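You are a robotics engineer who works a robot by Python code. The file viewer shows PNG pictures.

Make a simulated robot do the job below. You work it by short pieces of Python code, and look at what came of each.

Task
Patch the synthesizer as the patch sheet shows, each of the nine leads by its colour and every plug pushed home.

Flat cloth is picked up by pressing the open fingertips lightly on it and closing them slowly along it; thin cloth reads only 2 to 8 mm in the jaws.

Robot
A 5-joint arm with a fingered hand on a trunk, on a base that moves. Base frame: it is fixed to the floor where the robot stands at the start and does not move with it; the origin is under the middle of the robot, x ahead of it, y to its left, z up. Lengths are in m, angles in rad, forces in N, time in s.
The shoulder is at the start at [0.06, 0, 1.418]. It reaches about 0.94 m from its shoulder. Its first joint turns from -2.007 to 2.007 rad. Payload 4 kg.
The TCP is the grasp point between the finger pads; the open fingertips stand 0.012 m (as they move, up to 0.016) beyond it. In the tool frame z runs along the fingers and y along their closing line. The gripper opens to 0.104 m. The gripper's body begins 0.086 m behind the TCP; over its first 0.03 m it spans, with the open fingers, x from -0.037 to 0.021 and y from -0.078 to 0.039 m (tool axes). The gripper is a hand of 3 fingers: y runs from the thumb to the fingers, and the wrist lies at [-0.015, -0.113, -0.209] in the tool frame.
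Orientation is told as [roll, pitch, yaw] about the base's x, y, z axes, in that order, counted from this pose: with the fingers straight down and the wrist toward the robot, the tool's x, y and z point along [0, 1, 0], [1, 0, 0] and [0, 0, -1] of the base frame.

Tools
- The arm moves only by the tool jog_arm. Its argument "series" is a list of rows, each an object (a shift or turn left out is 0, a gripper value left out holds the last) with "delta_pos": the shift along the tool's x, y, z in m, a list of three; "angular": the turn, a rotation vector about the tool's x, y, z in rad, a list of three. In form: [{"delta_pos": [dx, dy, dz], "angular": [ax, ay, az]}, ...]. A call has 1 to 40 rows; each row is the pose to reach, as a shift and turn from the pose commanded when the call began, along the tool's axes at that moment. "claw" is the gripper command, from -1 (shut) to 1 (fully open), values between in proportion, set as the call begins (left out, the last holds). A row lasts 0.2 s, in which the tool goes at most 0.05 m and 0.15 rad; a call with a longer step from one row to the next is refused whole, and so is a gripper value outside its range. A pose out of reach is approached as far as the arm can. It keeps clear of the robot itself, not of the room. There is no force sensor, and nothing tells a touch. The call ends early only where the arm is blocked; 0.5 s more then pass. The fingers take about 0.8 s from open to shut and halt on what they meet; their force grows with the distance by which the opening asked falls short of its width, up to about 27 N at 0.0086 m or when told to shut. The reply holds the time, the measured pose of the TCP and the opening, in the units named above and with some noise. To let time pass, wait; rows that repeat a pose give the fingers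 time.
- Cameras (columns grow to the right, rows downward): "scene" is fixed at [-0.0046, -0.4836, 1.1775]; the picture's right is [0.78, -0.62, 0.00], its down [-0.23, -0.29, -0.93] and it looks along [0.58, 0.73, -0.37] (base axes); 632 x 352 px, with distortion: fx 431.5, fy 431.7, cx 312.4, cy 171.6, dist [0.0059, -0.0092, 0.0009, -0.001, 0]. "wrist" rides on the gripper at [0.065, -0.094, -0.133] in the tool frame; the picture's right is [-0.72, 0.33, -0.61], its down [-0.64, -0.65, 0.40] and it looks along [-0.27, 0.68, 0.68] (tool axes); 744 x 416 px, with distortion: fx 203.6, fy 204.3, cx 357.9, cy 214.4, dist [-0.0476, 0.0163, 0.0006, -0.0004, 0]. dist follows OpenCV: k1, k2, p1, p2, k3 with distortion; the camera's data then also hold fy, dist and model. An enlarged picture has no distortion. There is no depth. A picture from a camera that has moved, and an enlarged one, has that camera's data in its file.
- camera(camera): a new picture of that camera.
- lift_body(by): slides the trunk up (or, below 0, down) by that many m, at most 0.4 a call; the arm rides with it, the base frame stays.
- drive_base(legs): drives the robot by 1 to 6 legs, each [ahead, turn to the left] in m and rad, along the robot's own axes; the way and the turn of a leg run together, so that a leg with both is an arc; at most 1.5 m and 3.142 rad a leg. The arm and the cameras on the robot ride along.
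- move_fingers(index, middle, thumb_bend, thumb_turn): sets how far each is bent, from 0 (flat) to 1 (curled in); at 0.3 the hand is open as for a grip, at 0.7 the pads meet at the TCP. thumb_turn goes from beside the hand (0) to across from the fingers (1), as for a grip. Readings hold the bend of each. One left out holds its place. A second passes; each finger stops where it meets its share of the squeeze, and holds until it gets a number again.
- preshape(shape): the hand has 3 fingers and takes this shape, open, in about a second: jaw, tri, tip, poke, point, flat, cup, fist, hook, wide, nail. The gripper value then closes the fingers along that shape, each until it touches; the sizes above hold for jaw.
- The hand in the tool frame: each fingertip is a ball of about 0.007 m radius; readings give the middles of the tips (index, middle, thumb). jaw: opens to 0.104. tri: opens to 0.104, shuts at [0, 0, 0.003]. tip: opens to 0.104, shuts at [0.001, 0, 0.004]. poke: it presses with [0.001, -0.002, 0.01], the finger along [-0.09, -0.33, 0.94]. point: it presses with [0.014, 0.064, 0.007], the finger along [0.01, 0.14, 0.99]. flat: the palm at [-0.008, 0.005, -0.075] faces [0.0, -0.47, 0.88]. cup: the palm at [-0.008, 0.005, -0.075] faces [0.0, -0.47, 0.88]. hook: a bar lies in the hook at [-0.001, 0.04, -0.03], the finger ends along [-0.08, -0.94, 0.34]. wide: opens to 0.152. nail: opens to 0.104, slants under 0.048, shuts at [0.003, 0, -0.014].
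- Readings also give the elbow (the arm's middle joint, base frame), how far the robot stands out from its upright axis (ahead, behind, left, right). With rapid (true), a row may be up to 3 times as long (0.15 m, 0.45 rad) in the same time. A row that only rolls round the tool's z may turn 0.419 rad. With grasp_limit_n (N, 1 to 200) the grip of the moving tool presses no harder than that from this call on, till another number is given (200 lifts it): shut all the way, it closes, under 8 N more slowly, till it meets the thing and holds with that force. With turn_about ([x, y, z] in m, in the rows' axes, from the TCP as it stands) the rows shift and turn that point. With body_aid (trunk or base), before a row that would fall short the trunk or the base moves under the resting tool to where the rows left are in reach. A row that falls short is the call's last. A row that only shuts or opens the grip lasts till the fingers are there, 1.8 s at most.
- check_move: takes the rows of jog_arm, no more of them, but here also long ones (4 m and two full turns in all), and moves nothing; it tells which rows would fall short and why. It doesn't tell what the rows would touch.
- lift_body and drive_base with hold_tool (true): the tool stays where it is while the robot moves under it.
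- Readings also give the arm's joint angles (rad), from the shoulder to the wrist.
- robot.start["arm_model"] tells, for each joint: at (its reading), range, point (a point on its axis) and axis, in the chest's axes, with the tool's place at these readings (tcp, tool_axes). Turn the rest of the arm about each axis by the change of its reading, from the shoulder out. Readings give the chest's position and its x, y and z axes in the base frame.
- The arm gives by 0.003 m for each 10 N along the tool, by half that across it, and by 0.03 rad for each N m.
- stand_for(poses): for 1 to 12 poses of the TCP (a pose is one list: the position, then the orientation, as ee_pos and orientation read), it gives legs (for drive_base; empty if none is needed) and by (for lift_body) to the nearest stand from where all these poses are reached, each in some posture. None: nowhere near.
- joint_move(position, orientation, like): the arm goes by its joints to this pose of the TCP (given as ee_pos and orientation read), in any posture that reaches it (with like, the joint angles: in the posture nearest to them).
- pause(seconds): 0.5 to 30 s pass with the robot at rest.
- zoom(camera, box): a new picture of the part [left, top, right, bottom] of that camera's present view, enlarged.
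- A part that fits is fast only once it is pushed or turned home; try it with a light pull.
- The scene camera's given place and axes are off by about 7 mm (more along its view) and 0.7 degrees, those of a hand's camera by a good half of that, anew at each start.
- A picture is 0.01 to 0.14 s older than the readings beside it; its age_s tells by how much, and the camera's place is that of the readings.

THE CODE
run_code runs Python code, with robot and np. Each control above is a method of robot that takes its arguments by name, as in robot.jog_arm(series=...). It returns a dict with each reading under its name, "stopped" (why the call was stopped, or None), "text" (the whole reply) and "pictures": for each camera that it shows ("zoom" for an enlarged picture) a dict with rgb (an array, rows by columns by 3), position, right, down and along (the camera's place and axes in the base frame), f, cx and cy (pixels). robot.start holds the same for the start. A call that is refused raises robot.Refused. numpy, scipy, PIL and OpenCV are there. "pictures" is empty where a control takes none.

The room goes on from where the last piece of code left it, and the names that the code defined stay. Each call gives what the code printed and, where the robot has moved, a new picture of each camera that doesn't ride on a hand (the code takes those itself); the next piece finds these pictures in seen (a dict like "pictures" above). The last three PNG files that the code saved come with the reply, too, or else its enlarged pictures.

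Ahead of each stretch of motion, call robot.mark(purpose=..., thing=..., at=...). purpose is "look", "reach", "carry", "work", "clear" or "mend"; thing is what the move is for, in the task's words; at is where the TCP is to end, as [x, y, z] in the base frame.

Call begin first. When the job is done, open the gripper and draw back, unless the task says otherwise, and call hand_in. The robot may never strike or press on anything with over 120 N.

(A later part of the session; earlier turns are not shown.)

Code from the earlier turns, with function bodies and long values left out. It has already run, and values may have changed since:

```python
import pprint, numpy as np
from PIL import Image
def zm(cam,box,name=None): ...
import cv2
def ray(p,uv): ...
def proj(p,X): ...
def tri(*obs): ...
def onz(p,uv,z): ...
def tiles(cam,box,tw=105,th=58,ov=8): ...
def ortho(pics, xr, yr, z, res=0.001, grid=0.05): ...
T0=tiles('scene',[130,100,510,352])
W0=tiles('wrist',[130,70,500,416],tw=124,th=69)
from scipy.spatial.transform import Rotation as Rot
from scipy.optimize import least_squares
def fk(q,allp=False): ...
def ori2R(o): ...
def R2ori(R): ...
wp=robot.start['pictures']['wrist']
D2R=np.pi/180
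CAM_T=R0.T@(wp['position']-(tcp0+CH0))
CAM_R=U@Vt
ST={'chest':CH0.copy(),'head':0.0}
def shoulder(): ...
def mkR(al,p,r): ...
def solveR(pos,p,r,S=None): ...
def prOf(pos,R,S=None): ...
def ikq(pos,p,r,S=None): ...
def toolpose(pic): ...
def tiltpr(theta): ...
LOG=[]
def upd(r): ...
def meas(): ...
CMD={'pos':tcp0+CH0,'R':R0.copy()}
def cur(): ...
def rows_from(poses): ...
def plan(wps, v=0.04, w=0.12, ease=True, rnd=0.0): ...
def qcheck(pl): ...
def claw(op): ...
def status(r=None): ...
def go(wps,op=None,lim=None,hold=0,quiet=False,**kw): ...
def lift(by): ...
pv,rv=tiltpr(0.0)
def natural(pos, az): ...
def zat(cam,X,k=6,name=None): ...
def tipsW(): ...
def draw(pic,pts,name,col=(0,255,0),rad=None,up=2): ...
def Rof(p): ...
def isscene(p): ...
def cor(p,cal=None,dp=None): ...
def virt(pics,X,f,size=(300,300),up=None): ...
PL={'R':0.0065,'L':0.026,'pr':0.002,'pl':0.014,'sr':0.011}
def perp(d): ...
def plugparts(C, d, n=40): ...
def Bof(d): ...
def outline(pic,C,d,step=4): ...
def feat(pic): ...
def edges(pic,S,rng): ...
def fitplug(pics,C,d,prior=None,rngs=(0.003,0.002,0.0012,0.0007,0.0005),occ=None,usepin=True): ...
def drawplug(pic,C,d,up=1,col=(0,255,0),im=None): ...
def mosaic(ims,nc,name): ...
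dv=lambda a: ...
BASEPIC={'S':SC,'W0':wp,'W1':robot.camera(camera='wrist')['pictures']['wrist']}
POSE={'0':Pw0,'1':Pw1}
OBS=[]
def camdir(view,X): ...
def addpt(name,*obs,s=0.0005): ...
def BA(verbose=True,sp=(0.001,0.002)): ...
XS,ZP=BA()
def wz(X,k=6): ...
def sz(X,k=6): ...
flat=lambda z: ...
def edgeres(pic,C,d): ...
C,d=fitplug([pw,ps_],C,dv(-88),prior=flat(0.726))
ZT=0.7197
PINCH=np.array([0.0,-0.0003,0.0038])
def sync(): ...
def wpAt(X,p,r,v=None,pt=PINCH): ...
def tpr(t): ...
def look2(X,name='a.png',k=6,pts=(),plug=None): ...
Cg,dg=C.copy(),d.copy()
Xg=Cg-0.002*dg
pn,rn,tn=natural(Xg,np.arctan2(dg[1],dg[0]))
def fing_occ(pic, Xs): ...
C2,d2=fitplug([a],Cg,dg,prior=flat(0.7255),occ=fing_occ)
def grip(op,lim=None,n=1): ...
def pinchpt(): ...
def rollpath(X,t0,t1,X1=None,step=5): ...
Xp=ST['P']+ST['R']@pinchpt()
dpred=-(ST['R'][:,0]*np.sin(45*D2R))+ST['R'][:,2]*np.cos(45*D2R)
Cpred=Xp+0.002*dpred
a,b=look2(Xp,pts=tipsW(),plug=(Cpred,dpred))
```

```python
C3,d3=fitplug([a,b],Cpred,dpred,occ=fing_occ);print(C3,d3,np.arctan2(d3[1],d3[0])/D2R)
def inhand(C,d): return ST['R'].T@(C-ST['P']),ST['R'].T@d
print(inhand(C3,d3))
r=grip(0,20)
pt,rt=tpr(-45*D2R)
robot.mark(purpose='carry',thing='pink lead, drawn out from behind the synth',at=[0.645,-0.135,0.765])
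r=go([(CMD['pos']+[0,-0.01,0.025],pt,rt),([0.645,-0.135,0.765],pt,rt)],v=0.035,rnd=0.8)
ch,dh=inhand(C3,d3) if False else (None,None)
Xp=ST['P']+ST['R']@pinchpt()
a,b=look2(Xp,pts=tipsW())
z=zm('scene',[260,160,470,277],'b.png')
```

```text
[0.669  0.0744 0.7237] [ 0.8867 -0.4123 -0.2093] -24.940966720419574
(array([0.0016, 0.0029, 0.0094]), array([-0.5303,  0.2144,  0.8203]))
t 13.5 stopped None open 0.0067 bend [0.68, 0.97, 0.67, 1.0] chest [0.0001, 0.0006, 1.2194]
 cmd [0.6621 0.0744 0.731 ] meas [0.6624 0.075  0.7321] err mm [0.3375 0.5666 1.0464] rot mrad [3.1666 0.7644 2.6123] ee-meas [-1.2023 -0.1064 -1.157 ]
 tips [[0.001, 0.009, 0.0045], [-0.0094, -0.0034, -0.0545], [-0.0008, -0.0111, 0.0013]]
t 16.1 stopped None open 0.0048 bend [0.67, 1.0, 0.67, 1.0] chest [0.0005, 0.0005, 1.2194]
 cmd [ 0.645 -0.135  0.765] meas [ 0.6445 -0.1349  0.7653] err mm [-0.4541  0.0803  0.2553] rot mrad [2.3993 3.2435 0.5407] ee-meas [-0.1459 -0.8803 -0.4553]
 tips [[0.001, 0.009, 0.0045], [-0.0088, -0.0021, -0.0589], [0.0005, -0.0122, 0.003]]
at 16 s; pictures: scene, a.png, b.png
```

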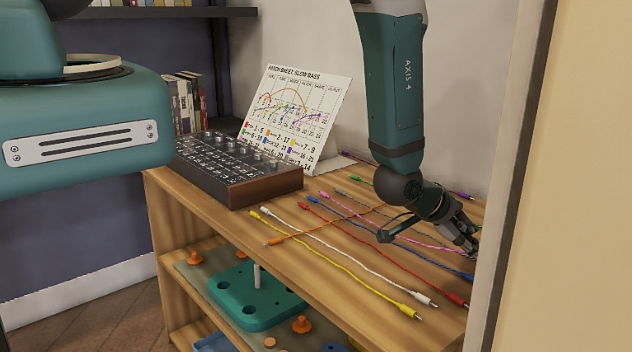

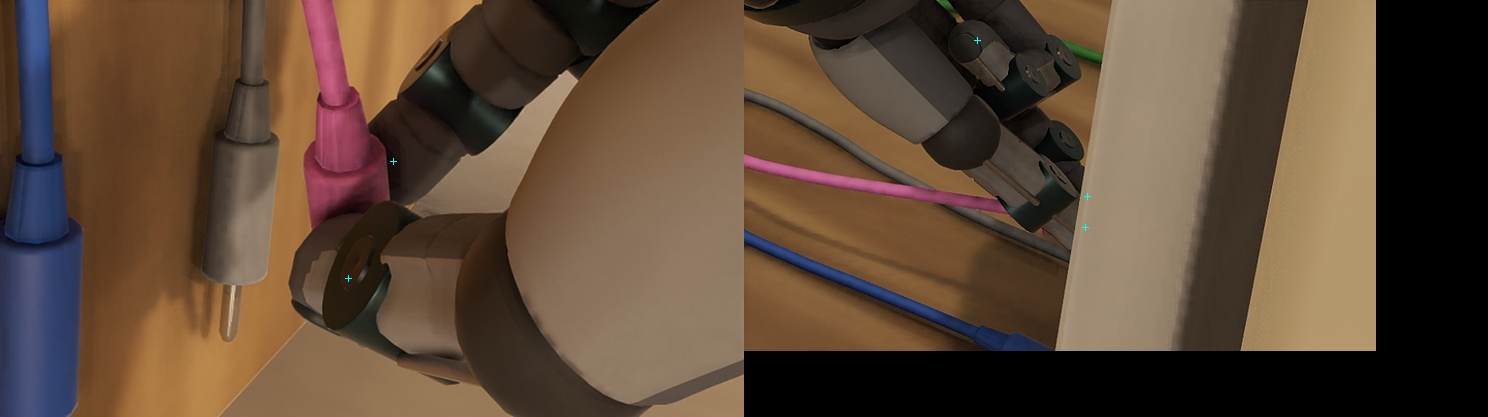

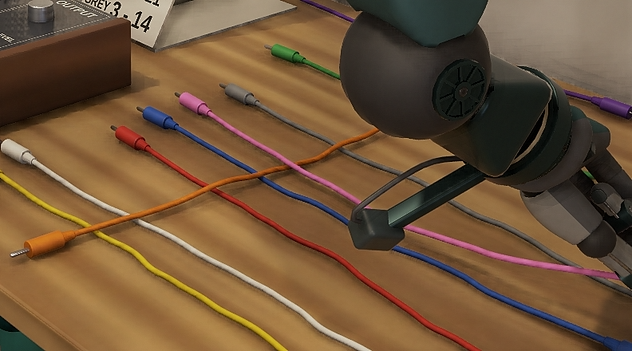

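```python
Cg0=Xp+ST['R']@np.array([-0.002,0,0.003]);dg0=ST['R']@np.array([-0.7,0,0.7])
def inhandprior(C,d):
    c,dd=inhand(C,d);pp=pinchpt();v=c-pp;v=v-dd*(v@dd)
    return [v[1]*1e3*3,dd[1]*20]
def fitplug2(pics,C,d,prior,**kw):
    return fitplug(pics,C,d,prior=prior,occ=fing_occ,**kw)
C4,d4=fitplug2([a],Cg0,dg0,inhandprior);print(inhand(C4,d4))
Image.fromarray(drawplug(a,C4,d4,2)).save('b.png')
J22=XS['j22']
pi_,ri_=tpr(45*D2R)
robot.mark(purpose='carry',thing='pink plug to jack 22',at=[0.51,0.399,0.845])
r=go([([0.60,0.05,0.93],*tpr(-5*D2R)),([0.53,0.30,0.93],*tpr(35*D2R)),wpAt(J22+[0,0,0.06],pi_,ri_,0.03)],v=0.045,w=0.13,rnd=1.5)
Xp=ST['P']+ST['R']@pinchpt()
a,b=look2(Xp+[0,0,-0.02],k=4,pts=tipsW()+[J22])
Image.fromarray(ST['wpic']['rgb']).save('c.png')
```

```text
(array([ 0.0021, -0.0014,  0.007 ]), array([-0.6836, -0.0292,  0.7292]))
t 20.8 stopped None open 0.0001 bend [0.73, 1.0, 0.7, 1.0] chest [0.0004, 0.0007, 1.2194]
 cmd [0.5103 0.3962 0.8428] meas [0.5111 0.3949 0.8429] err mm [ 0.8042 -1.3342  0.0447] rot mrad [-0.4322  7.812  -6.4579] ee-meas [-0.99    1.3189  0.9056]
 tips [[0.0029, -0.0052, 0.0005], [-0.0093, -0.0022, -0.0584], [-0.0073, 0.0017, 0.0006]]
at 21 s; pictures: scene, b.png, a.png, c.png
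```

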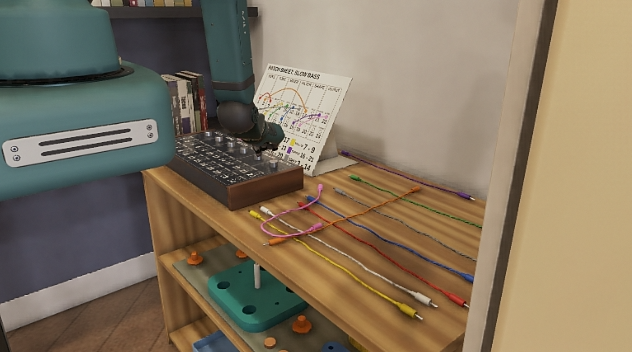

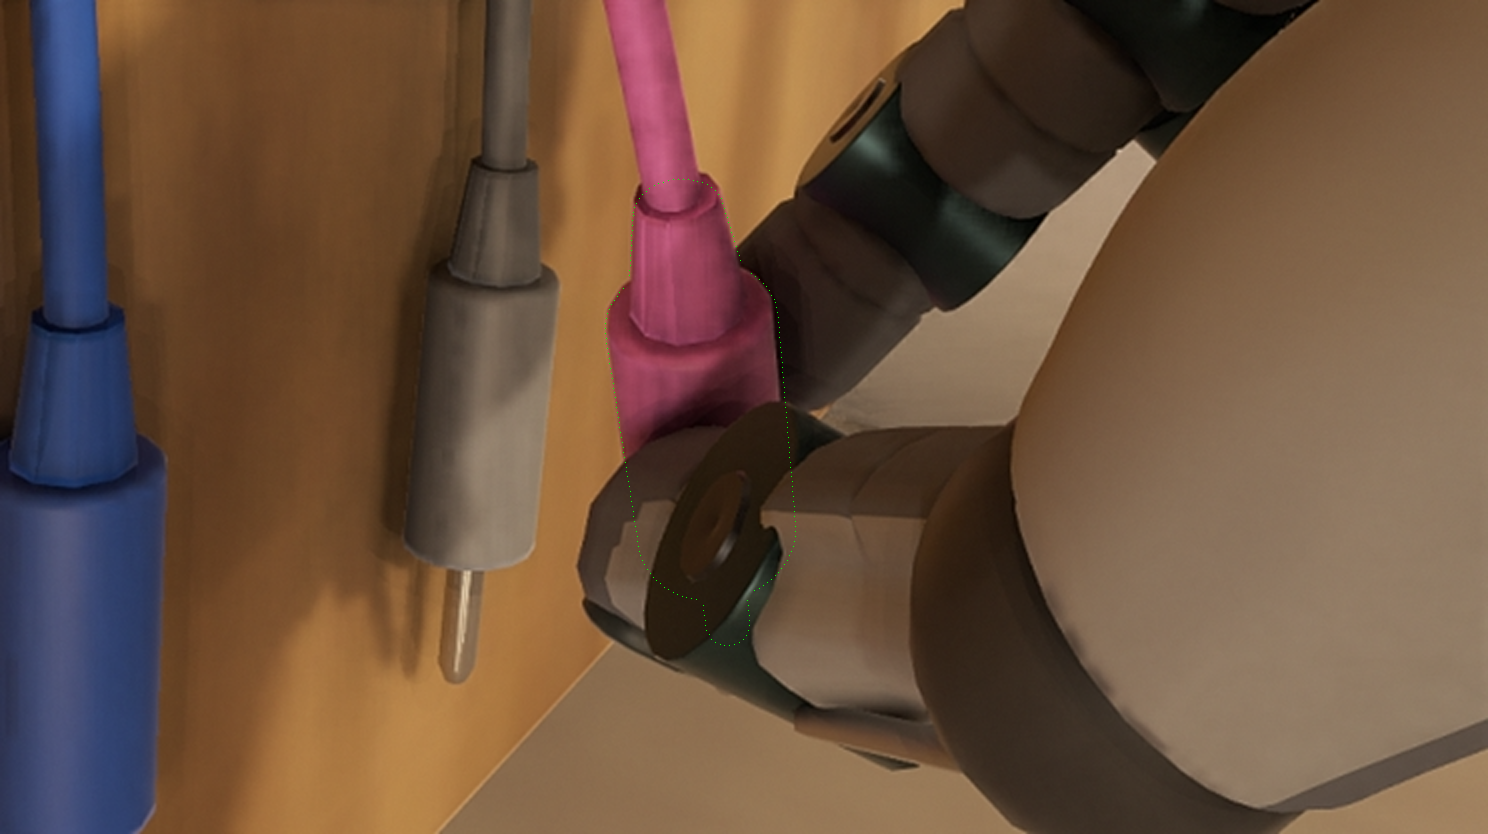

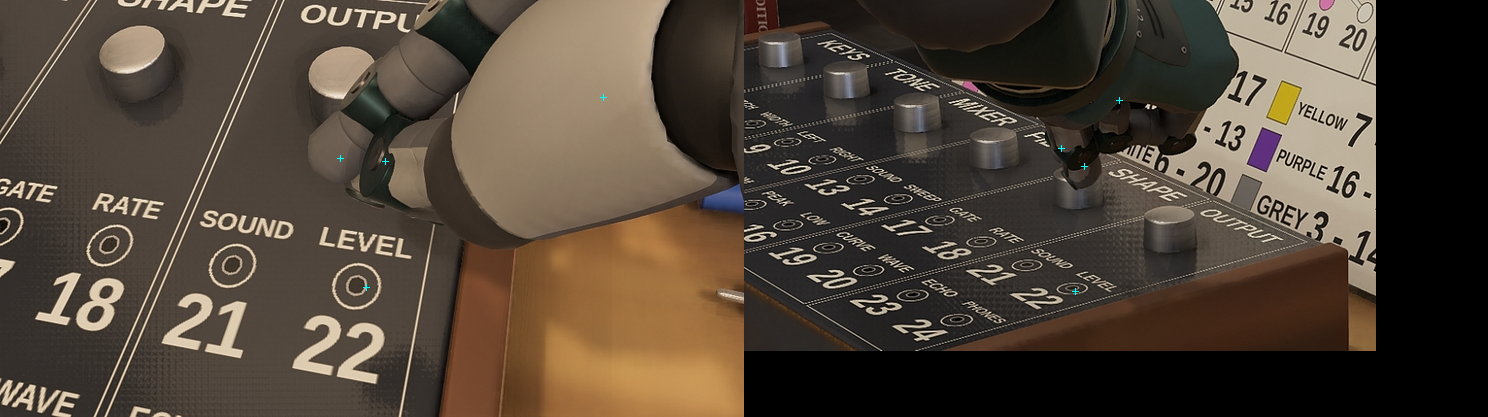

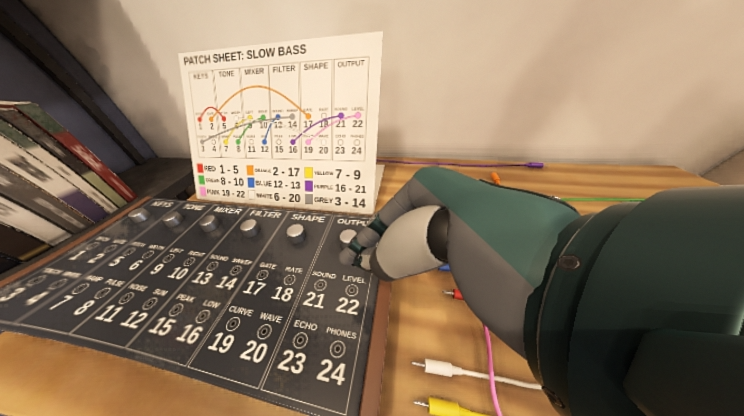

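```python
W2=tiles('wrist',[0,150,520,416],tw=124,th=69)
BASEPIC['W2']=robot.camera(camera='wrist')['pictures']['wrist'];POSE['2']=ST['P'].copy();Pw2,Rw2=ST['P'].copy(),ST['R'].copy()
Image.fromarray(ortho([cor(p) for p in W2],(0.39,0.65),(0.34,0.88),0.780,0.0004)).save('a.png')
j=wz(J22);Image.fromarray(cv2.resize(j['rgb'],None,fx=1.5,fy=1.5,interpolation=cv2.INTER_CUBIC)).save('b.png')
z=zm('scene',[240,175,365,250],'c.png')
```

```text
at 29 s; pictures: a.png, b.png, c.png
```

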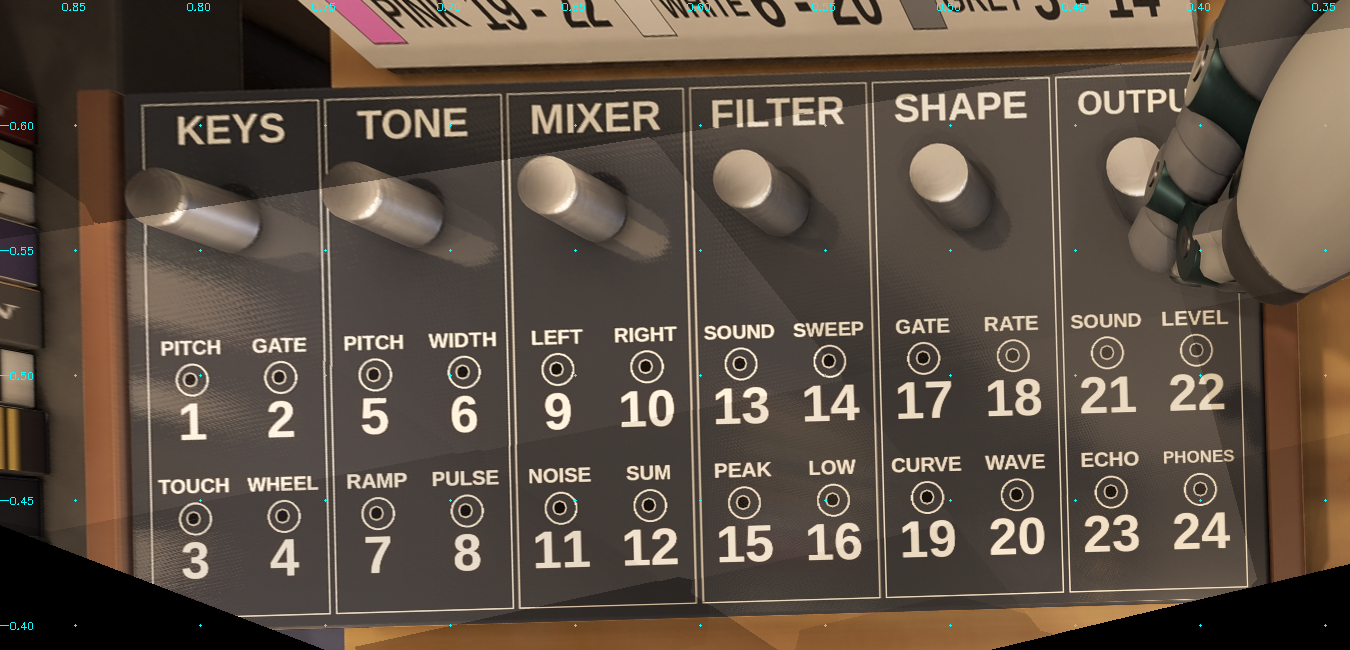

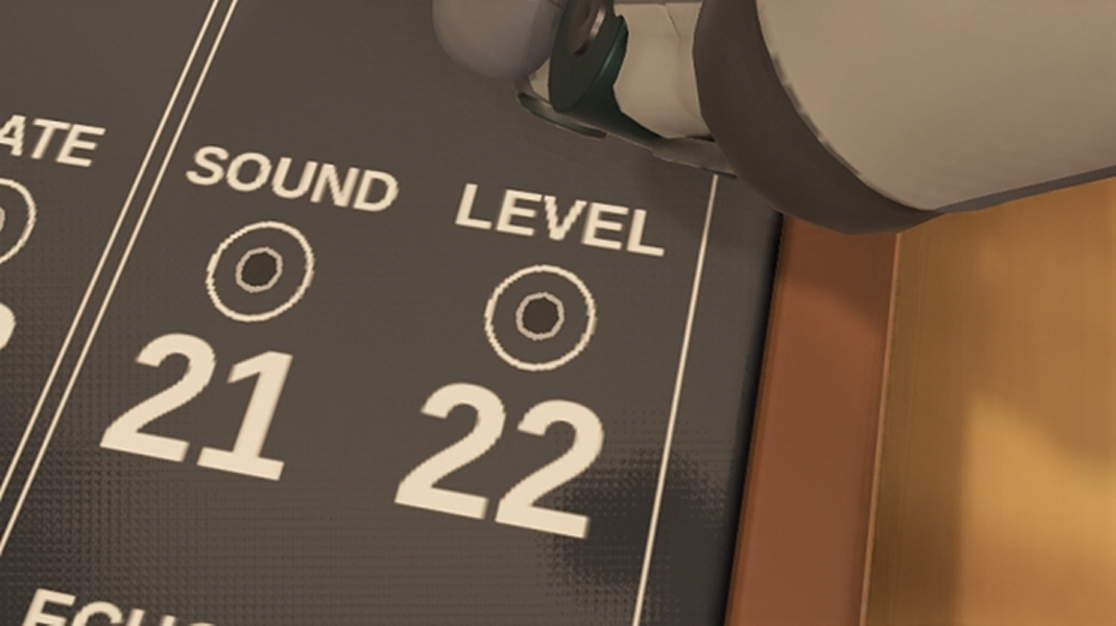

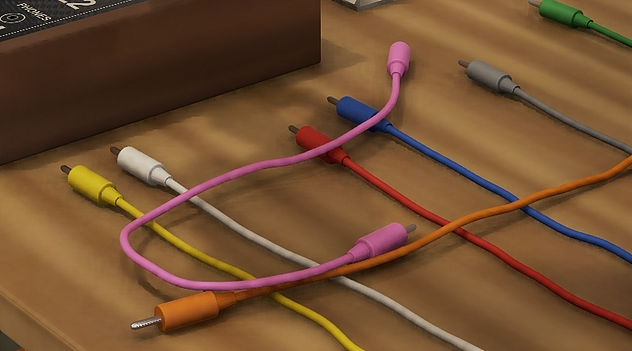

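```python
def jackguess(n):
    s=(n-1)//4;k=(n-1)%4;col=k%2;row=k//2
    u=s*0.0734+col*0.0358;v=row*0.0557;a=1.7*D2R
    return np.array([0.4982+u*np.sin(a)-v*np.cos(a),0.8033-u*np.cos(a)-v*np.sin(a),0.780])
JK={n:jackguess(n) for n in range(1,25)}
def patch(pics,X,half=0.014,res=0.0002):
    best=None
    for p in pics:
        if (X-p['position'])@p['along']<=0.02: continue
        uv=proj(p,X+np.array([[1,1,0],[1,-1,0],[-1,1,0],[-1,-1,0]])*half*0.6);H,W=p['rgb'].shape[:2]
        m=min(uv[:,0].min(),W-1-uv[:,0].max(),uv[:,1].min(),H-1-uv[:,1].max())
        if best is None or m>best[0]: best=(m,p)
    if best is None or best[0]<-60: return None
    return ortho(pics if best[0]<0 else [best[1]],(X[0]-half,X[0]+half+1e-9),(X[1]-half,X[1]+half+1e-9),X[2],res,None)
RING=0.0061
def findjack(pics,X,half=0.014,res=0.0002,srch=0.005):
    im=patch(pics,X,half,res)
    if im is None: return None,0,None
    g=np.log(im.astype(np.float32).mean(2)+15)
    n=int(0.0078/res);yy,xx=np.mgrid[-n:n+1,-n:n+1];rr=np.hypot(xx,yy)*res
    T=np.exp(-0.5*((rr-RING)/0.00045)**2).astype(np.float32);mask=((rr>0.0038)&(rr<0.0078)).astype(np.float32)
    m=cv2.matchTemplate(g,T,cv2.TM_CCOEFF_NORMED,mask=mask);m=np.nan_to_num(m,nan=0,posinf=0,neginf=0)
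    c=half/res-n;ii,jj=np.mgrid[:m.shape[0],:m.shape[1]];m2=np.where(np.hypot(ii-c,jj-c)*res<srch,m,-1)
    i,j=np.unravel_index(m2.argmax(),m.shape);i=int(np.clip(i,1,m.shape[0]-2));j=int(np.clip(j,1,m.shape[1]-2))
    sub=lambda a,b,c:float(np.clip(0.5*(a-c)/min(a-2*b+c,-1e-9),-1,1))
    fi=i+sub(m[i-1,j],m[i,j],m[i+1,j])+n;fj=j+sub(m[i,j-1],m[i,j],m[i,j+1])+n
    im=np.ascontiguousarray(im);cv2.drawMarker(im,(int(round(fj)),int(round(fi))),(0,255,0),0,9,1)
    return np.array([X[0]+half-fi*res,X[1]+half-fj*res,X[2]]),float(m[i,j]),im
OBS[:]=[o for o in OBS if not(isinstance(o[2],str) and o[2][0]=='j')]
ims=[];JO={}
for vn,pics in (('W2',W2),('W0',W0),('S',T0)):
    cp=[cor(p) for p in pics]
    for n in range(1,25):
        g=JK[n]+(np.array([0.001,0.004,0]) if vn!='W2' and n<13 else 0)
        X,sc,im=findjack(cp,g,half=0.016,srch=0.0075)
        if X is None: continue
        cv2.putText(im,'%s %d %.2f'%(vn,n,sc),(2,12),0,0.4,(255,255,0));ims.append(cv2.resize(im,(120,120)))
        if sc>0.45:
            pc=cor(BASEPIC[vn]);v=Rof(pc).T@(X-pc['position']);JO[vn,n]=X
            OBS.append((vn,vn[1:] or None,'j%d'%n,v/np.linalg.norm(v),0.0003 if vn!='W2' else 0.0002))
mosaic(ims,12,'a.png')
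XS,ZP=BA()
for n in range(1,25):
    if 'j%d'%n in XS: print(n,XS['j%d'%n],[v for v in('W2','W0','S') if (v,n) in JO])
```

```text
S pinkR [ 0.2864  0.698  -0.1405]
S orF [-0.0651 -0.5963  0.0409]
S tip [-0.5255 -0.4302 -0.1664]
S tip [-0.2573  0.6192  0.0163]
S tip [ 0.6112 -0.6517  0.1753]
W1 tip [ 0.0195  0.6346 -0.0782]
cost 17.123931088248888 scene [-2.5257 -0.7251  5.0599  9.0477 -2.8078 -3.198 ] +- [1.7774 1.4948 2.1125 1.5076 1.8557 1.5271] 
wrist [ 0.9846 -0.4438 -0.2785  3.2068 -3.5572 -1.7874] +- [0.413  0.477  0.6017 2.0405 1.865  1.9594] 
plug z 0.7253159668319862 0.0008428363197072241
pose 0 [ 0.7421 -0.4444 -0.0006  1.0398 -0.463  -1.1919]
pose 1 [-0.6601  0.6238 -0.0035 -0.4456  0.9104  0.9635]
pose 2 [-0.028  -0.3657  0.0002  0.444  -0.4647 -0.0077]
1 [0.4987 0.8051 0.78  ] ['W2', 'W0']
2 [0.4997 0.7695 0.78  ] ['W2', 'W0', 'S']
3 [0.4428 0.8034 0.7802] ['W2', 'W0', 'S']
4 [0.4438 0.7675 0.7802] ['W2', 'W0']
5 [0.5007 0.7313 0.78  ] ['W2', 'W0', 'S']
6 [0.5017 0.6954 0.78  ] ['W2', 'W0', 'S']
7 [0.4449 0.7297 0.7802] ['W2', 'W0']
8 [0.446  0.6939 0.7801] ['W2', 'W0']
9 [0.5028 0.6577 0.78  ] ['W2', 'W0', 'S']
10 [0.5037 0.6217 0.7802] ['W2', 'W0', 'S']
11 [0.4471 0.6562 0.7801] ['W2', 'W0', 'S']
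12 [0.4481 0.6205 0.78  ] ['W2', 'W0', 'S']
13 [0.5048 0.5839 0.7801] ['W2', 'W0', 'S']
14 [0.5059 0.5483 0.7801] ['W2', 'W0', 'S']
15 [0.4492 0.5826 0.78  ] ['W2', 'W0', 'S']
16 [0.4502 0.5469 0.78  ] ['W2', 'W0', 'S']
17 [0.507  0.5106 0.7801] ['W2', 'W0', 'S']
18 [0.508  0.4747 0.7801] ['W2', 'W0', 'S']
19 [0.4513 0.5091 0.7801] ['W2', 'W0', 'S']
20 [0.4523 0.4732 0.7801] ['W2', 'W0', 'S']
21 [0.5091 0.437  0.7801] ['W2', 'W0', 'S']
22 [0.5102 0.4014 0.78  ] ['W2', 'W0', 'S']
23 [0.4534 0.4355 0.7801] ['W2', 'W0', 'S']
24 [0.4544 0.3998 0.7801] ['W2', 'W0', 'S']
at 29 s; pictures: a.png
```

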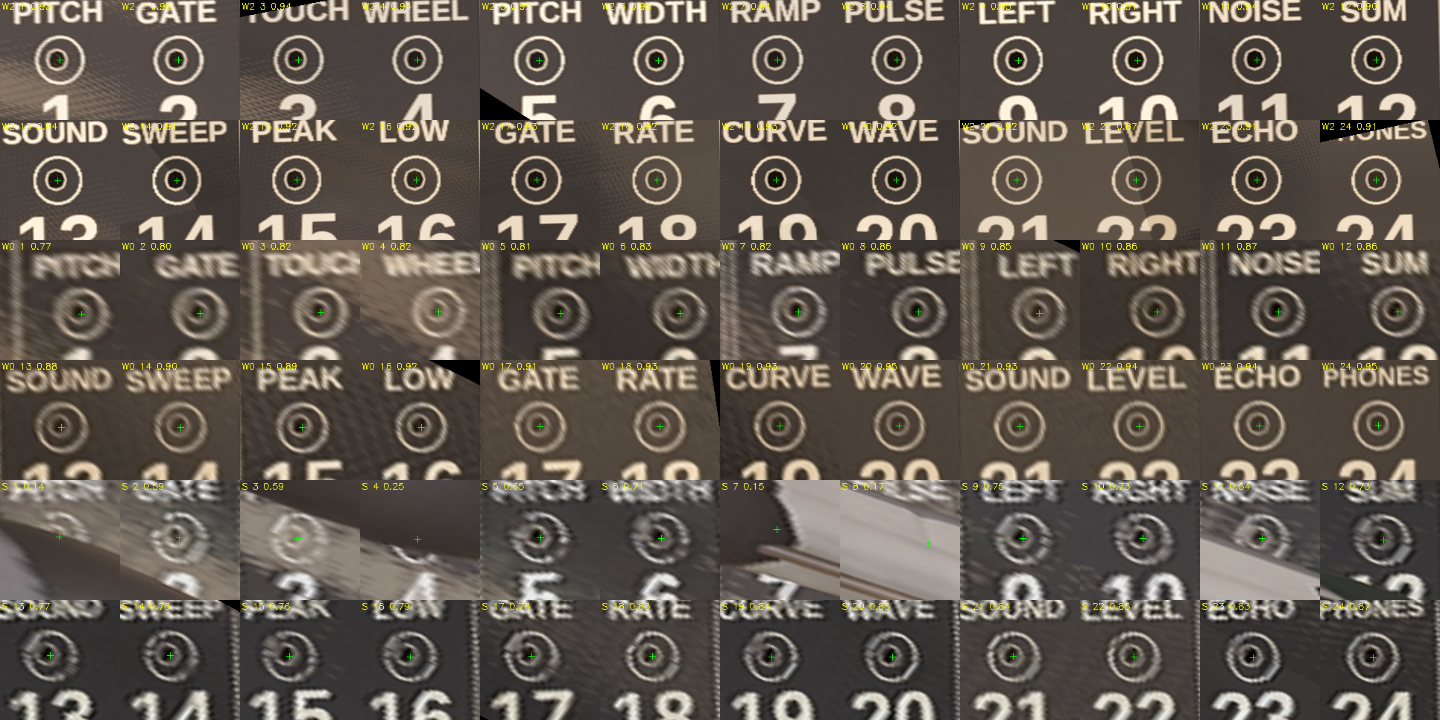

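```python
JK={n:XS['j%d'%n].copy() for n in range(1,25)}
for n in JK: JK[n][2]=0.7801
ZT=0.7193
def campic(pos,R):
    Rc=R@CAM_R;p=dict(wp);p.update(position=pos+R@CAM_T,right=Rc[:,0],down=Rc[:,1],along=Rc[:,2]);return p
gx,gy=np.meshgrid(np.arange(-0.65,0.3,0.05),np.arange(-0.5,0.8,0.05));FP=np.stack([gx.ravel(),gy.ravel(),0*gx.ravel()],1)
for pos in ([0.45,0.33,0.95],[0.36,0.40,0.98]):
  for p in (75,90,105):
    for r_ in (-60,-30,0,30,60):
        R,al=solveR(np.array(pos),p*D2R,r_*D2R);c=campic(np.array(pos),R);V=(FP-c['position']);dep=V@c['along']
        uv=proj(c,FP);ok=(dep>0.35*np.linalg.norm(V,axis=1))&(uv[:,0]>0)&(uv[:,1]>0)&(uv[:,1]<416)&((uv[:,0]<350)|((uv[:,1]<160)&(uv[:,0]<744))|((uv[:,1]>310)&(uv[:,0]<520)))
        print(pos,p,r_,round(ok.mean(),2),qcheck([(np.array(pos),R,p*D2R,r_*D2R)]),c['position'])
b=sz(np.array([0.58,0.26,0.725]),4)
for nm,g,az in (('P2',onz(cor(z),(399,58),0.7253),50),('P1',onz(cor(z),(383,240),0.7253),0)):
    pic=sz(g);C,d=fitplug([pic],g,dv(az),prior=flat(0.7253),rngs=(0.004,0.003,0.002,0.001,0.0007));print(nm,C,d,np.arctan2(d[1],d[0])/D2R)
```

```text
[0.45, 0.33, 0.95] 75 -60 0.44 [] [0.3562 0.2926 1.0935]
[0.45, 0.33, 0.95] 75 -30 0.49 [] [0.3591 0.3288 1.1001]
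[0.45, 0.33, 0.95] 75 0 0.5 [] [0.3801 0.3571 1.1087]
[0.45, 0.33, 0.95] 75 30 0.53 [] [0.4121 0.3689 1.1169]
[0.45, 0.33, 0.95] 75 60 0.6 [] [0.4448 0.3614 1.1226]
[0.45, 0.33, 0.95] 90 -60 0.88 [] [0.3858 0.3201 1.113 ]
[0.45, 0.33, 0.95] 90 -30 0.91 [] [0.3903 0.3557 1.113 ]
[0.45, 0.33, 0.95] 90 0 0.96 [] [0.4132 0.3835 1.113 ]
[0.45, 0.33, 0.95] 90 30 0.95 [] [0.4469 0.3949 1.113 ]
[0.45, 0.33, 0.95] 90 60 0.88 [] [0.4806 0.3873 1.113 ]
[0.45, 0.33, 0.95] 105 -60 1.0 [] [0.4181 0.35   1.1214]
[0.45, 0.33, 0.95] 105 -30 1.0 [] [0.423  0.3838 1.1148]
[0.45, 0.33, 0.95] 105 0 1.0 [] [0.4461 0.4097 1.1063]
[0.45, 0.33, 0.95] 105 30 0.96 [] [0.4797 0.4194 1.0981]
[0.45, 0.33, 0.95] 105 60 0.83 [] [0.5131 0.4109 1.0924]
[0.36, 0.4, 0.98] 75 -60 0.53 [] [0.277  0.3425 1.1235]
[0.36, 0.4, 0.98] 75 -30 0.58 [] [0.2717 0.3785 1.1301]
[0.36, 0.4, 0.98] 75 0 0.58 [] [0.2858 0.4109 1.1387]
[0.36, 0.4, 0.98] 75 30 0.63 [] [0.3144 0.4295 1.1469]
[0.36, 0.4, 0.98] 75 60 0.68 [] [0.348  0.4294 1.1526]
[0.36, 0.4, 0.98] 90 -60 0.96 [] [0.2997 0.3759 1.143 ]
[0.36, 0.4, 0.98] 90 -30 0.95 [] [0.2961 0.4117 1.143 ]
[0.36, 0.4, 0.98] 90 0 1.0 [] [0.3122 0.444  1.143 ]
[0.36, 0.4, 0.98] 90 30 0.97 [] [0.3425 0.4626 1.143 ]
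[0.36, 0.4, 0.98] 90 60 0.89 [] [0.3771 0.4627 1.143 ]
[0.36, 0.4, 0.98] 105 -60 0.96 [] [0.3244 0.4123 1.1514]
[0.36, 0.4, 0.98] 105 -30 1.0 [] [0.3217 0.4465 1.1448]
[0.36, 0.4, 0.98] 105 0 1.0 [] [0.3384 0.4768 1.1363]
[0.36, 0.4, 0.98] 105 30 0.98 [] [0.3691 0.4938 1.1281]
[0.36, 0.4, 0.98] 105 60 0.88 [] [0.4036 0.4929 1.1224]
P2 [0.6591 0.3329 0.7253] [ 0.6756  0.7373 -0.009 ] 47.50038842110748
P1 [0.5176 0.1714 0.7252] [ 0.9692  0.2325 -0.0816] 13.490168803805016
at 31 s; pictures: 184_zoom.png, 185_zoom.png, 186_zoom.png
```

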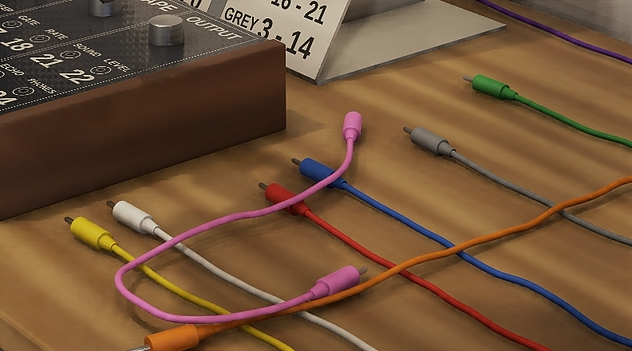

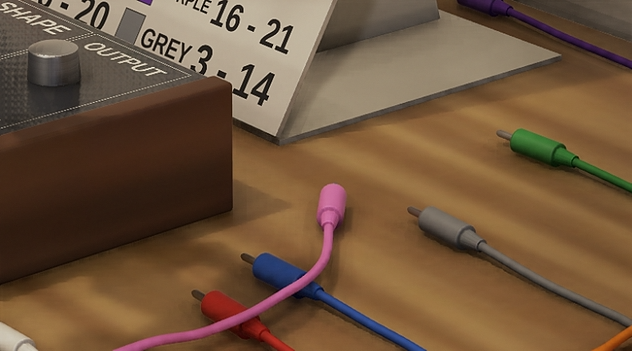

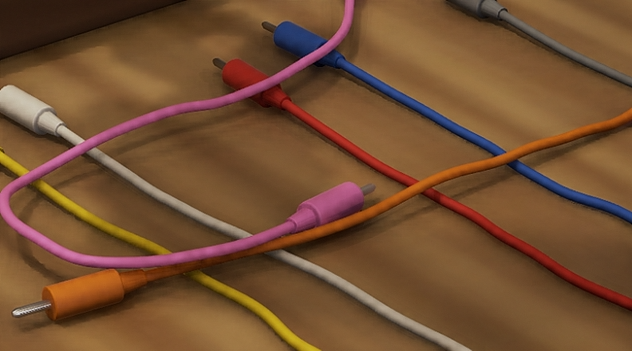

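```python
sync()
robot.mark(purpose='look',thing='floor around the base, before driving',at=[0.45,0.33,0.95])
r=go([([0.45,0.33,0.95],90*D2R,15*D2R)],op=0.022,lim=6,w=0.14)
print(r['text'])
Image.fromarray(ST['wpic']['rgb']).save('a.png')
W3=[cor(ST['wpic'])]
Image.fromarray(ortho(W3,(-1.0,0.6),(-0.9,1.3),0.0,0.002,0.1)).save('b.png')
```

```text
t 35.5 stopped None open 0.0209 bend [0.61, 0.93, 0.61, 1.0] chest [0.0003, 0.0007, 1.2194]
 cmd [0.45 0.33 0.95] meas [0.4502 0.3299 0.9506] err mm [ 0.2412 -0.1116  0.6086] rot mrad [ 3.3211 -6.6988  1.5735] ee-meas [-1.2412  2.5116  0.4914]
 tips [[-0.0002, 0.0178, 0.0035], [-0.0087, -0.004, -0.0464], [-0.0003, -0.0192, 0.0024]]
t: 35.5
ee_pos: [0.449, 0.3324, 0.9511]
orientation: [0.002, 0.641, 0.398]
opening: 0.0209
shape: tip
bend: [0.61, 0.93, 0.61, 1.0]
fingertips: [[-0.0002, 0.0178, 0.0035], [-0.0087, -0.004, -0.0464], [-0.0003, -0.0192, 0.0024]]
joint angles: [-0.658, 0.819, 0.0, 1.587, 0.0, 0.731, 0.26]
elbow: [0.2768, 0.1661, 1.4251]
joints allow a turn about the tool's z of: [0.0, 0.0]
trunk travel left (down, up): [-0.731, 0.259]
robot x, y, heading: [0.0018, 0.0024, 0.0]
stands out: [0.546, 0.286, 0.411, 0.326]
chest position: [0.0003, 0.0007, 1.2194]
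chest axes: [[1.0, 0.0, 0.0001], [0.0, 1.0, -0.0002], [-0.0001, 0.0002, 1.0]]
at 35 s; pictures: scene, a.png, b.png
```

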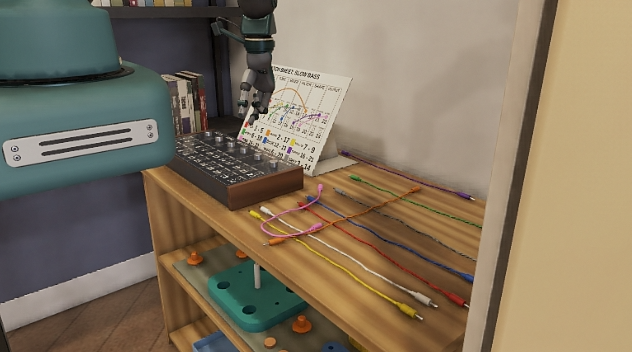

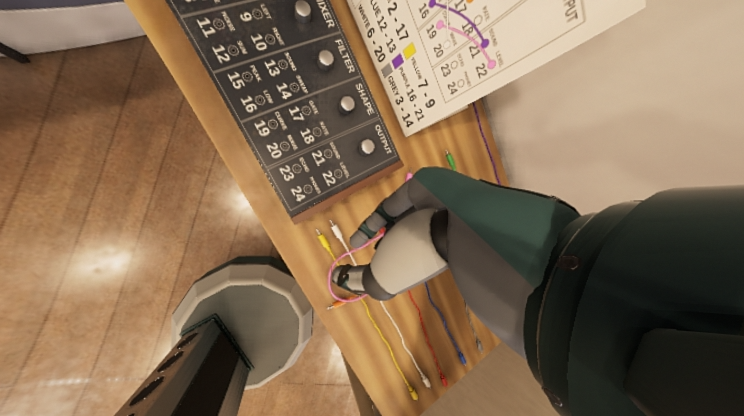

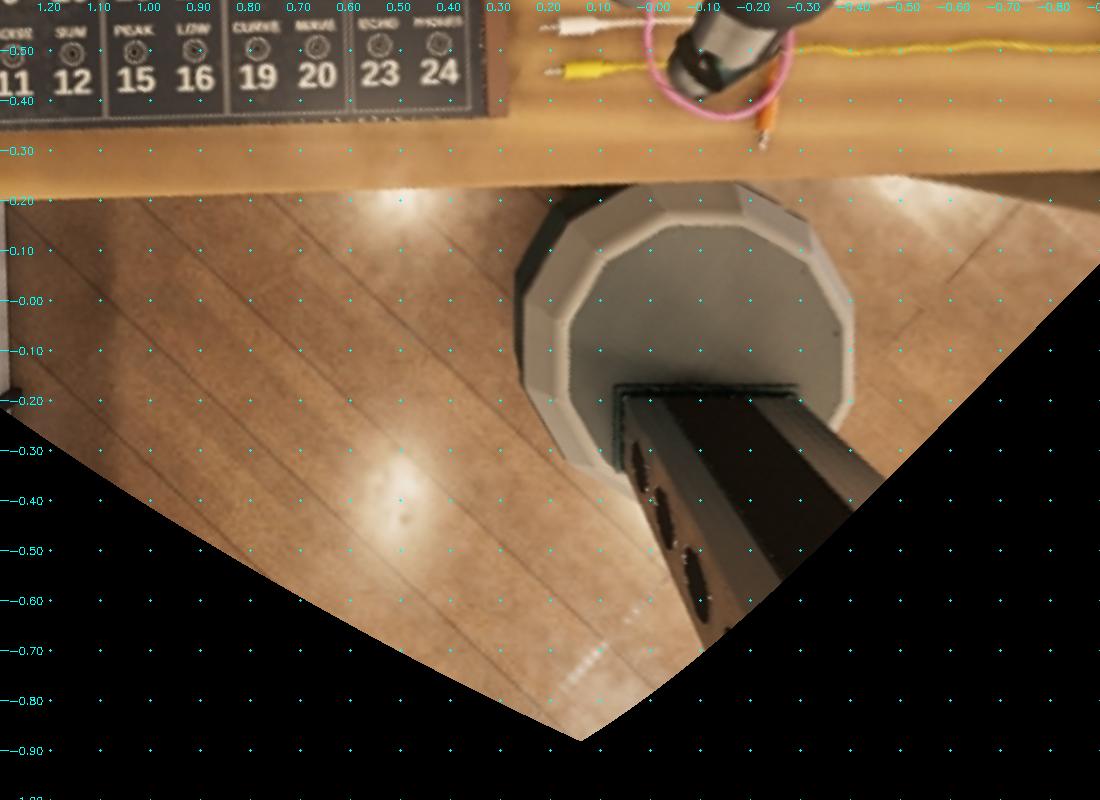

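```python
def drive(legs,hold=False):
    r=robot.drive_base(legs=legs,hold_tool=hold);upd(r);print(r['stopped'],r['robot x, y, heading'],r['stands out'],r['joint angles']);sync();status(r);return r
a_=np.arctan2(0.34,0.035)
robot.mark(purpose='reach',thing='pink lead (base moves to where plugs and jacks are in reach)',at=[0.45,0.33,0.95])
r=drive([[0,float(a_)],[float(np.hypot(0.34,0.035)),0],[0,-float(a_)]],hold=True)
print(cur(),shoulder(),ST['head'])
Image.fromarray(ST['wpic']['rgb']).save('a.png')
```

```text
None [0.0363, 0.34, -0.014] [0.502, 0.286, 0.326, 0.326] [0.019, 0.539, 0.0, 2.162, 0.0, 0.433, -0.414]
t 66.6 stopped None open 0.0209 bend [0.61, 0.93, 0.61, 1.0] chest [0.0352, 0.339, 1.2194]
 cmd [0.4503 0.3268 0.9509] meas [0.4503 0.3268 0.9509] err mm [0. 0. 0.] rot mrad [ 1.1649 -0.0362 -0.7633] ee-meas [-0.9562 -0.4492  0.1152]
 tips [[-0.0002, 0.0178, 0.0035], [-0.0087, -0.004, -0.0464], [-0.0003, -0.0192, 0.0024]]
(array([0.4503, 0.3268, 0.9509]), np.float64(1.5625642495200796), np.float64(-0.41478433853574265)) [0.0952 0.3382 1.2194] -0.009899676586018471
at 67 s; pictures: scene, a.png
```

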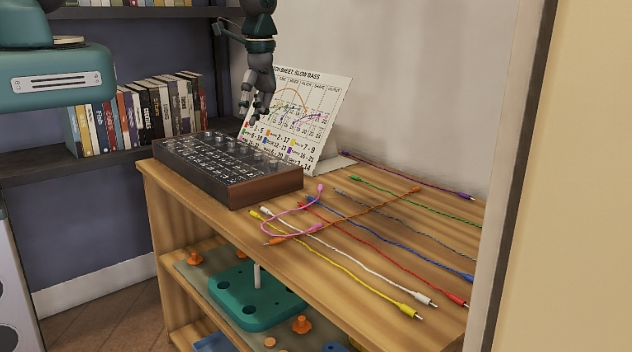

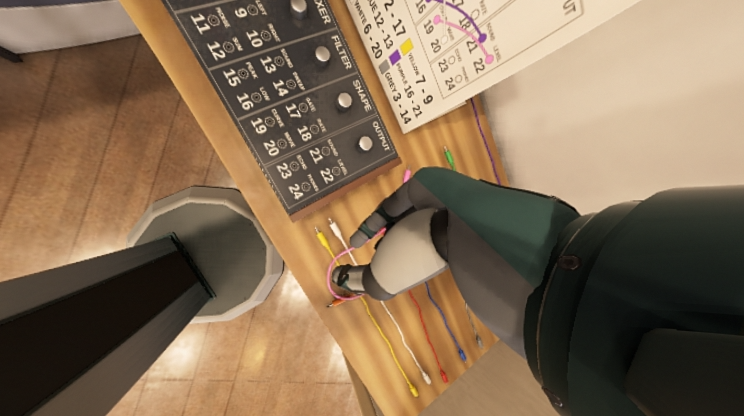

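```python
def jackpics(ns=None,k=4):
    full=cor(robot.camera(camera='wrist')['pictures']['wrist']);out=[];done=set()
    for n in (ns or JK):
        if n in done: continue
        if (JK[n]-full['position'])@full['along']<0.03: continue
        uv=proj(full,JK[n])[0]
        if not(8<uv[0]<736 and 8<uv[1]<408): continue
        p=wz(JK[n],k);out.append(p);H,W=p['rgb'].shape[:2]
        for m in JK:
            u,v=proj(p,JK[m])[0]
            if 45<u<W-45 and 45<v<H-45: done.add(m)
    return out
def panelfix(pics,ns=None,thr=0.7,srch=0.005,verbose=True):
    ob=[]
    for n in (ns or JK):
        X,sc,im=findjack(pics,JK[n],srch=srch)
        if X is not None and sc>thr: ob.append((n,X))
    o=pics[0]['position'];P=ST['P']
    if len(ob)<2: print('panelfix: too few',ob);return np.zeros(6),ob
    def res(x):
        Q=Rot.from_rotvec(x[3:]).as_matrix();oo=P+x[:3]+Q@(o-P);out=[]
        for n,X in ob:
            d=Q@(X-o);d/=np.linalg.norm(d);v=JK[n]-oo;out.append((v-d*(v@d))/0.00012)
        return np.r_[np.ravel(out),x[:3]/0.0015,x[3:]/0.003]
    s=least_squares(res,np.zeros(6),x_scale=0.001,loss='soft_l1',f_scale=2)
    if verbose: print('panelfix',[n for n,X in ob],'mm/mrad',s.x*1e3,'rms',np.sqrt(np.mean(res(s.x)[:-6]**2))*0.12)
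    return s.x,ob
x,ob=panelfix(jackpics())
g=np.array([0.659,0.333,0.7253])
pn,rn,tn=natural(g,47.5*D2R);print(tn/D2R)
robot.mark(purpose='reach',thing='pink plug beside the synth',at=[0.657,0.331,0.73])
R_=solveR(g,pn,rn)[0]
r=go([wpAt(g+[-0.012,-0.014,0.045],pn,rn)],w=0.14)
a=wz(g);b=sz(g)
C,d=fitplug([a,b],g,dv(47.5),prior=flat(0.7253),occ=fing_occ);print(C,np.arctan2(d[1],d[0])/D2R,d)
C1,d1=fitplug([a],C,d,prior=flat(0.7253),occ=fing_occ);print(C1,np.arctan2(d1[1],d1[0])/D2R,d1)
mosaic([drawplug(a,C,d),drawplug(b,C,d)],2,'a.png')
```

```text
panelfix [9, 10, 11, 12, 13, 14, 15, 16, 17, 18, 19, 20, 21, 22, 23, 24] mm/mrad [ 0.5097 -1.0959 -0.4274  0.7208  4.0315  1.3949] rms 0.03868464630188327
36.39505741926832
t 69.8 stopped None open 0.0209 bend [0.61, 0.93, 0.61, 1.0] chest [0.0354, 0.339, 1.2194]
 cmd [0.6456 0.3172 0.7734] meas [0.6456 0.3178 0.7728] err mm [-0.0145  0.5902 -0.5528] rot mrad [ 4.4132  2.6814 -2.3706] ee-meas [-0.5271  0.4344 -0.8059]
 tips [[-0.0002, 0.0178, 0.0035], [-0.0087, -0.004, -0.0464], [-0.0003, -0.0192, 0.0024]]
[0.6582 0.3315 0.7263] 47.141887653211484 [ 0.6802  0.733  -0.0043]
[0.659  0.3313 0.7252] 47.82073861489818 [0.6714 0.741  0.0102]
at 70 s; pictures: scene, a.png
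```

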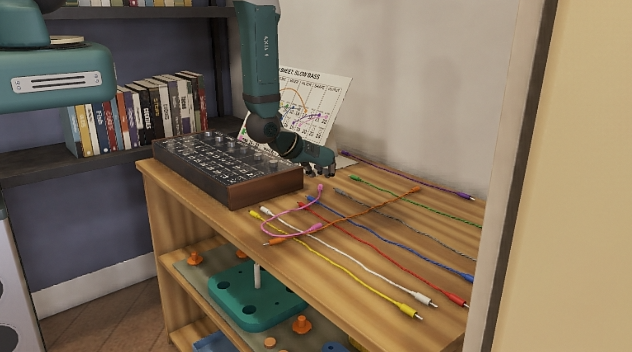

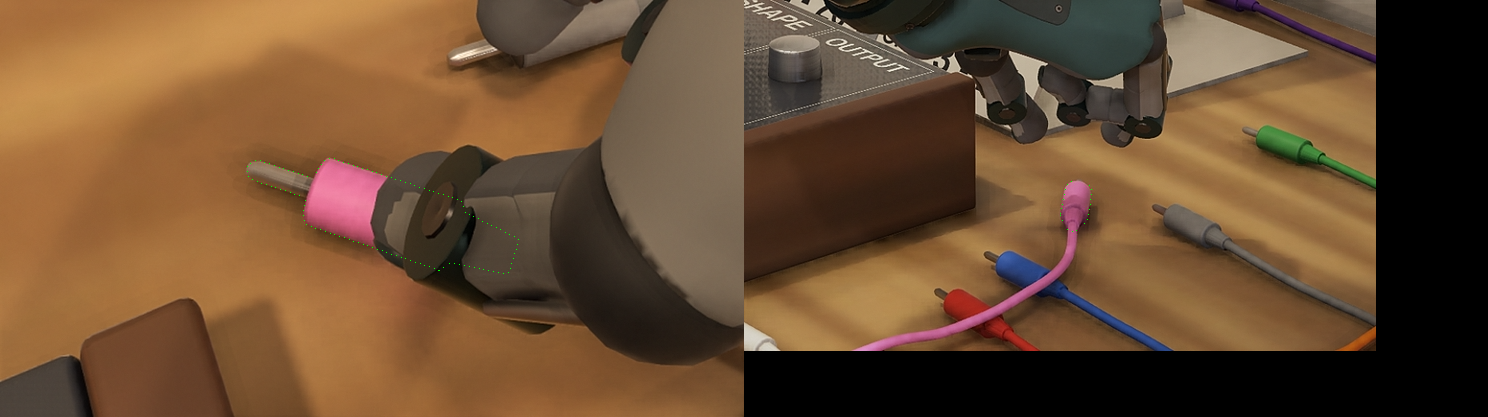

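```python
Cg,dg=C1.copy(),d1.copy();Xg=Cg-0.002*dg;Xg[2]=ZT+0.0060
PINCH=np.array([0.0003,-0.001,0.0035])
pn,rn,tn=natural(Xg,np.arctan2(dg[1],dg[0]))
sync()
r=go([wpAt(Xg+[-0.003,-0.003,0.015],pn,rn,pt=PINCH),wpAt(Xg,pn,rn,0.008,pt=PINCH)],v=0.025)
print(tipsW())
a,b=look2(Xg,pts=tipsW(),plug=(Cg,dg))
C2,d2=fitplug([a],Cg,dg,prior=flat(0.7253),occ=fing_occ);print(C2,d2)
C2,d2=fitplug([a],Cg,dg,occ=fing_occ);print(C2,d2,inhand(C2,d2))
```

```text
t 71.3 stopped None open 0.0217 bend [0.61, 0.93, 0.61, 1.0] chest [0.035, 0.3364, 1.2184]
 cmd [0.6568 0.3275 0.728 ] meas [0.6567 0.3265 0.7331] err mm [-0.0935 -0.9782  5.1518] rot mrad [-2.6046 -8.003   0.7826] ee-meas [-0.8285  0.6139 -1.1293]
 tips [[-0.0002, 0.0178, 0.0035], [-0.0087, -0.004, -0.0464], [0.0008, -0.019, 0.0032]]
[array([0.6712, 0.3159, 0.7303]), array([0.6306, 0.3042, 0.7657]), array([0.6444, 0.3411, 0.7308])]
[0.6601 0.3308 0.7253] [0.6641 0.7475 0.0154]
[0.6604 0.3307 0.7249] [0.6613 0.7499 0.0204] (array([-0.0002, -0.0002,  0.0099]), array([ 0.8244, -0.0169,  0.5658]))
at 71 s; pictures: scene, a.png
```

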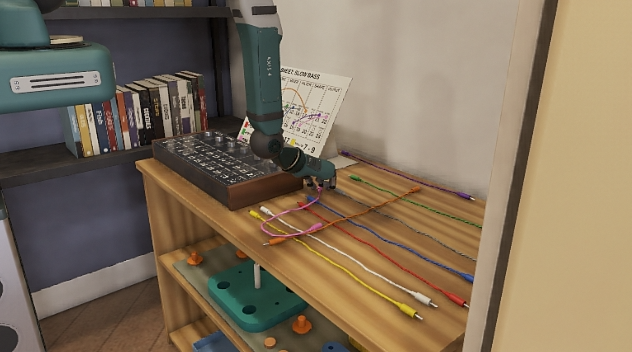

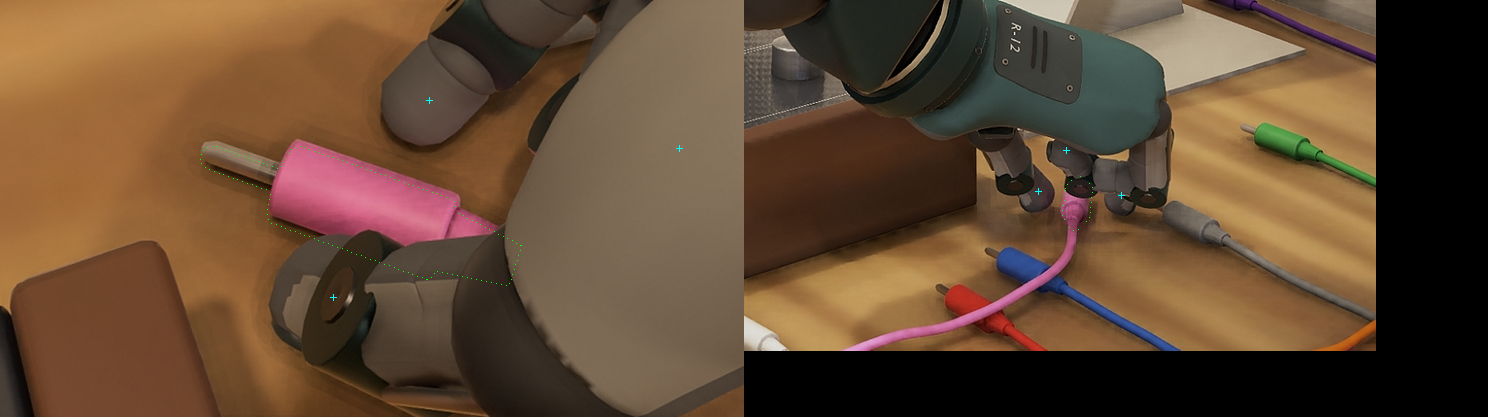

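```python
print(r['text'])
for L in LOG[-3:]: print(L['t'],L['chest position'],L['chest axes'],L['robot x, y, heading'],L['trunk travel left (down, up)'])
r=robot.pause(seconds=0.5);upd(r);status(r);print(r['text'])
z=zm('scene',[225,115,365,215],'a.png')
Image.fromarray(ST['wpic']['rgb']).save('b.png')
```

```text
t: 71.3
ee_pos: [0.6559, 0.3271, 0.732]
orientation: [0.623, -0.007, -0.739]
opening: 0.0217
shape: tip
bend: [0.61, 0.93, 0.61, 1.0]
fingertips: [[-0.0002, 0.0178, 0.0035], [-0.0087, -0.004, -0.0464], [0.0008, -0.019, 0.0032]]
joint angles: [0.073, 1.386, 0.0, 1.73, 0.0, -0.843, 0.869]
elbow: [0.4349, 0.3108, 1.243]
joints allow a turn about the tool's z of: [0.0, 0.0]
trunk travel left (down, up): [-0.732, 0.258]
robot x, y, heading: [0.0363, 0.34, -0.014]
stands out: [0.649, 0.286, 0.326, 0.326]
chest position: [0.035, 0.3364, 1.2184]
chest axes: [[1.0, -0.0097, 0.0011], [0.0097, 1.0, 0.0001], [-0.0011, -0.0001, 1.0]]
66.6 [0.0352, 0.339, 1.2194] [[1.0, -0.0099, 0.0], [0.0099, 1.0, -0.0001], [0.0, 0.0001, 1.0]] [0.0363, 0.34, -0.014] [-0.732, 0.258]
69.8 [0.0354, 0.339, 1.2194] [[1.0, -0.0093, -0.0001], [0.0093, 1.0, 0.0], [0.0001, 0.0, 1.0]] [0.0363, 0.34, -0.012] [-0.732, 0.258]
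71.3 [0.035, 0.3364, 1.2184] [[1.0, -0.0097, 0.0011], [0.0097, 1.0, 0.0001], [-0.0011, -0.0001, 1.0]] [0.0363, 0.34, -0.014] [-0.732, 0.258]
t 71.8 stopped None open 0.0233 bend [0.61, 0.93, 0.61, 1.0] chest [0.0349, 0.3364, 1.2182]
 cmd [0.6568 0.3275 0.728 ] meas [0.6565 0.3269 0.733 ] err mm [-0.2966 -0.5442  4.9872] rot mrad [-1.8389 -6.5203  1.0469] ee-meas [-0.9254  0.5798 -1.0648]
 tips [[-0.0002, 0.0178, 0.0035], [-0.0087, -0.004, -0.0464], [0.0008, -0.019, 0.0032]]
t: 71.8
ee_pos: [0.6556, 0.3275, 0.7319]
orientation: [0.623, -0.004, -0.738]
opening: 0.0233
shape: tip
bend: [0.61, 0.93, 0.61, 1.0]
fingertips: [[-0.0002, 0.0178, 0.0035], [-0.0087, -0.004, -0.0464], [0.0008, -0.019, 0.0032]]
joint angles: [0.073, 1.384, 0.0, 1.73, 0.0, -0.841, 0.869]
elbow: [0.4349, 0.3108, 1.243]
trunk travel left (down, up): [-0.732, 0.258]
robot x, y, heading: [0.0363, 0.34, -0.012]
stands out: [0.649, 0.286, 0.326, 0.326]
chest position: [0.0349, 0.3364, 1.2182]
chest axes: [[1.0, -0.0095, 0.0011], [0.0095, 1.0, 0.0002], [-0.0011, -0.0002, 1.0]]
at 72 s; pictures: scene, a.png, b.png
```

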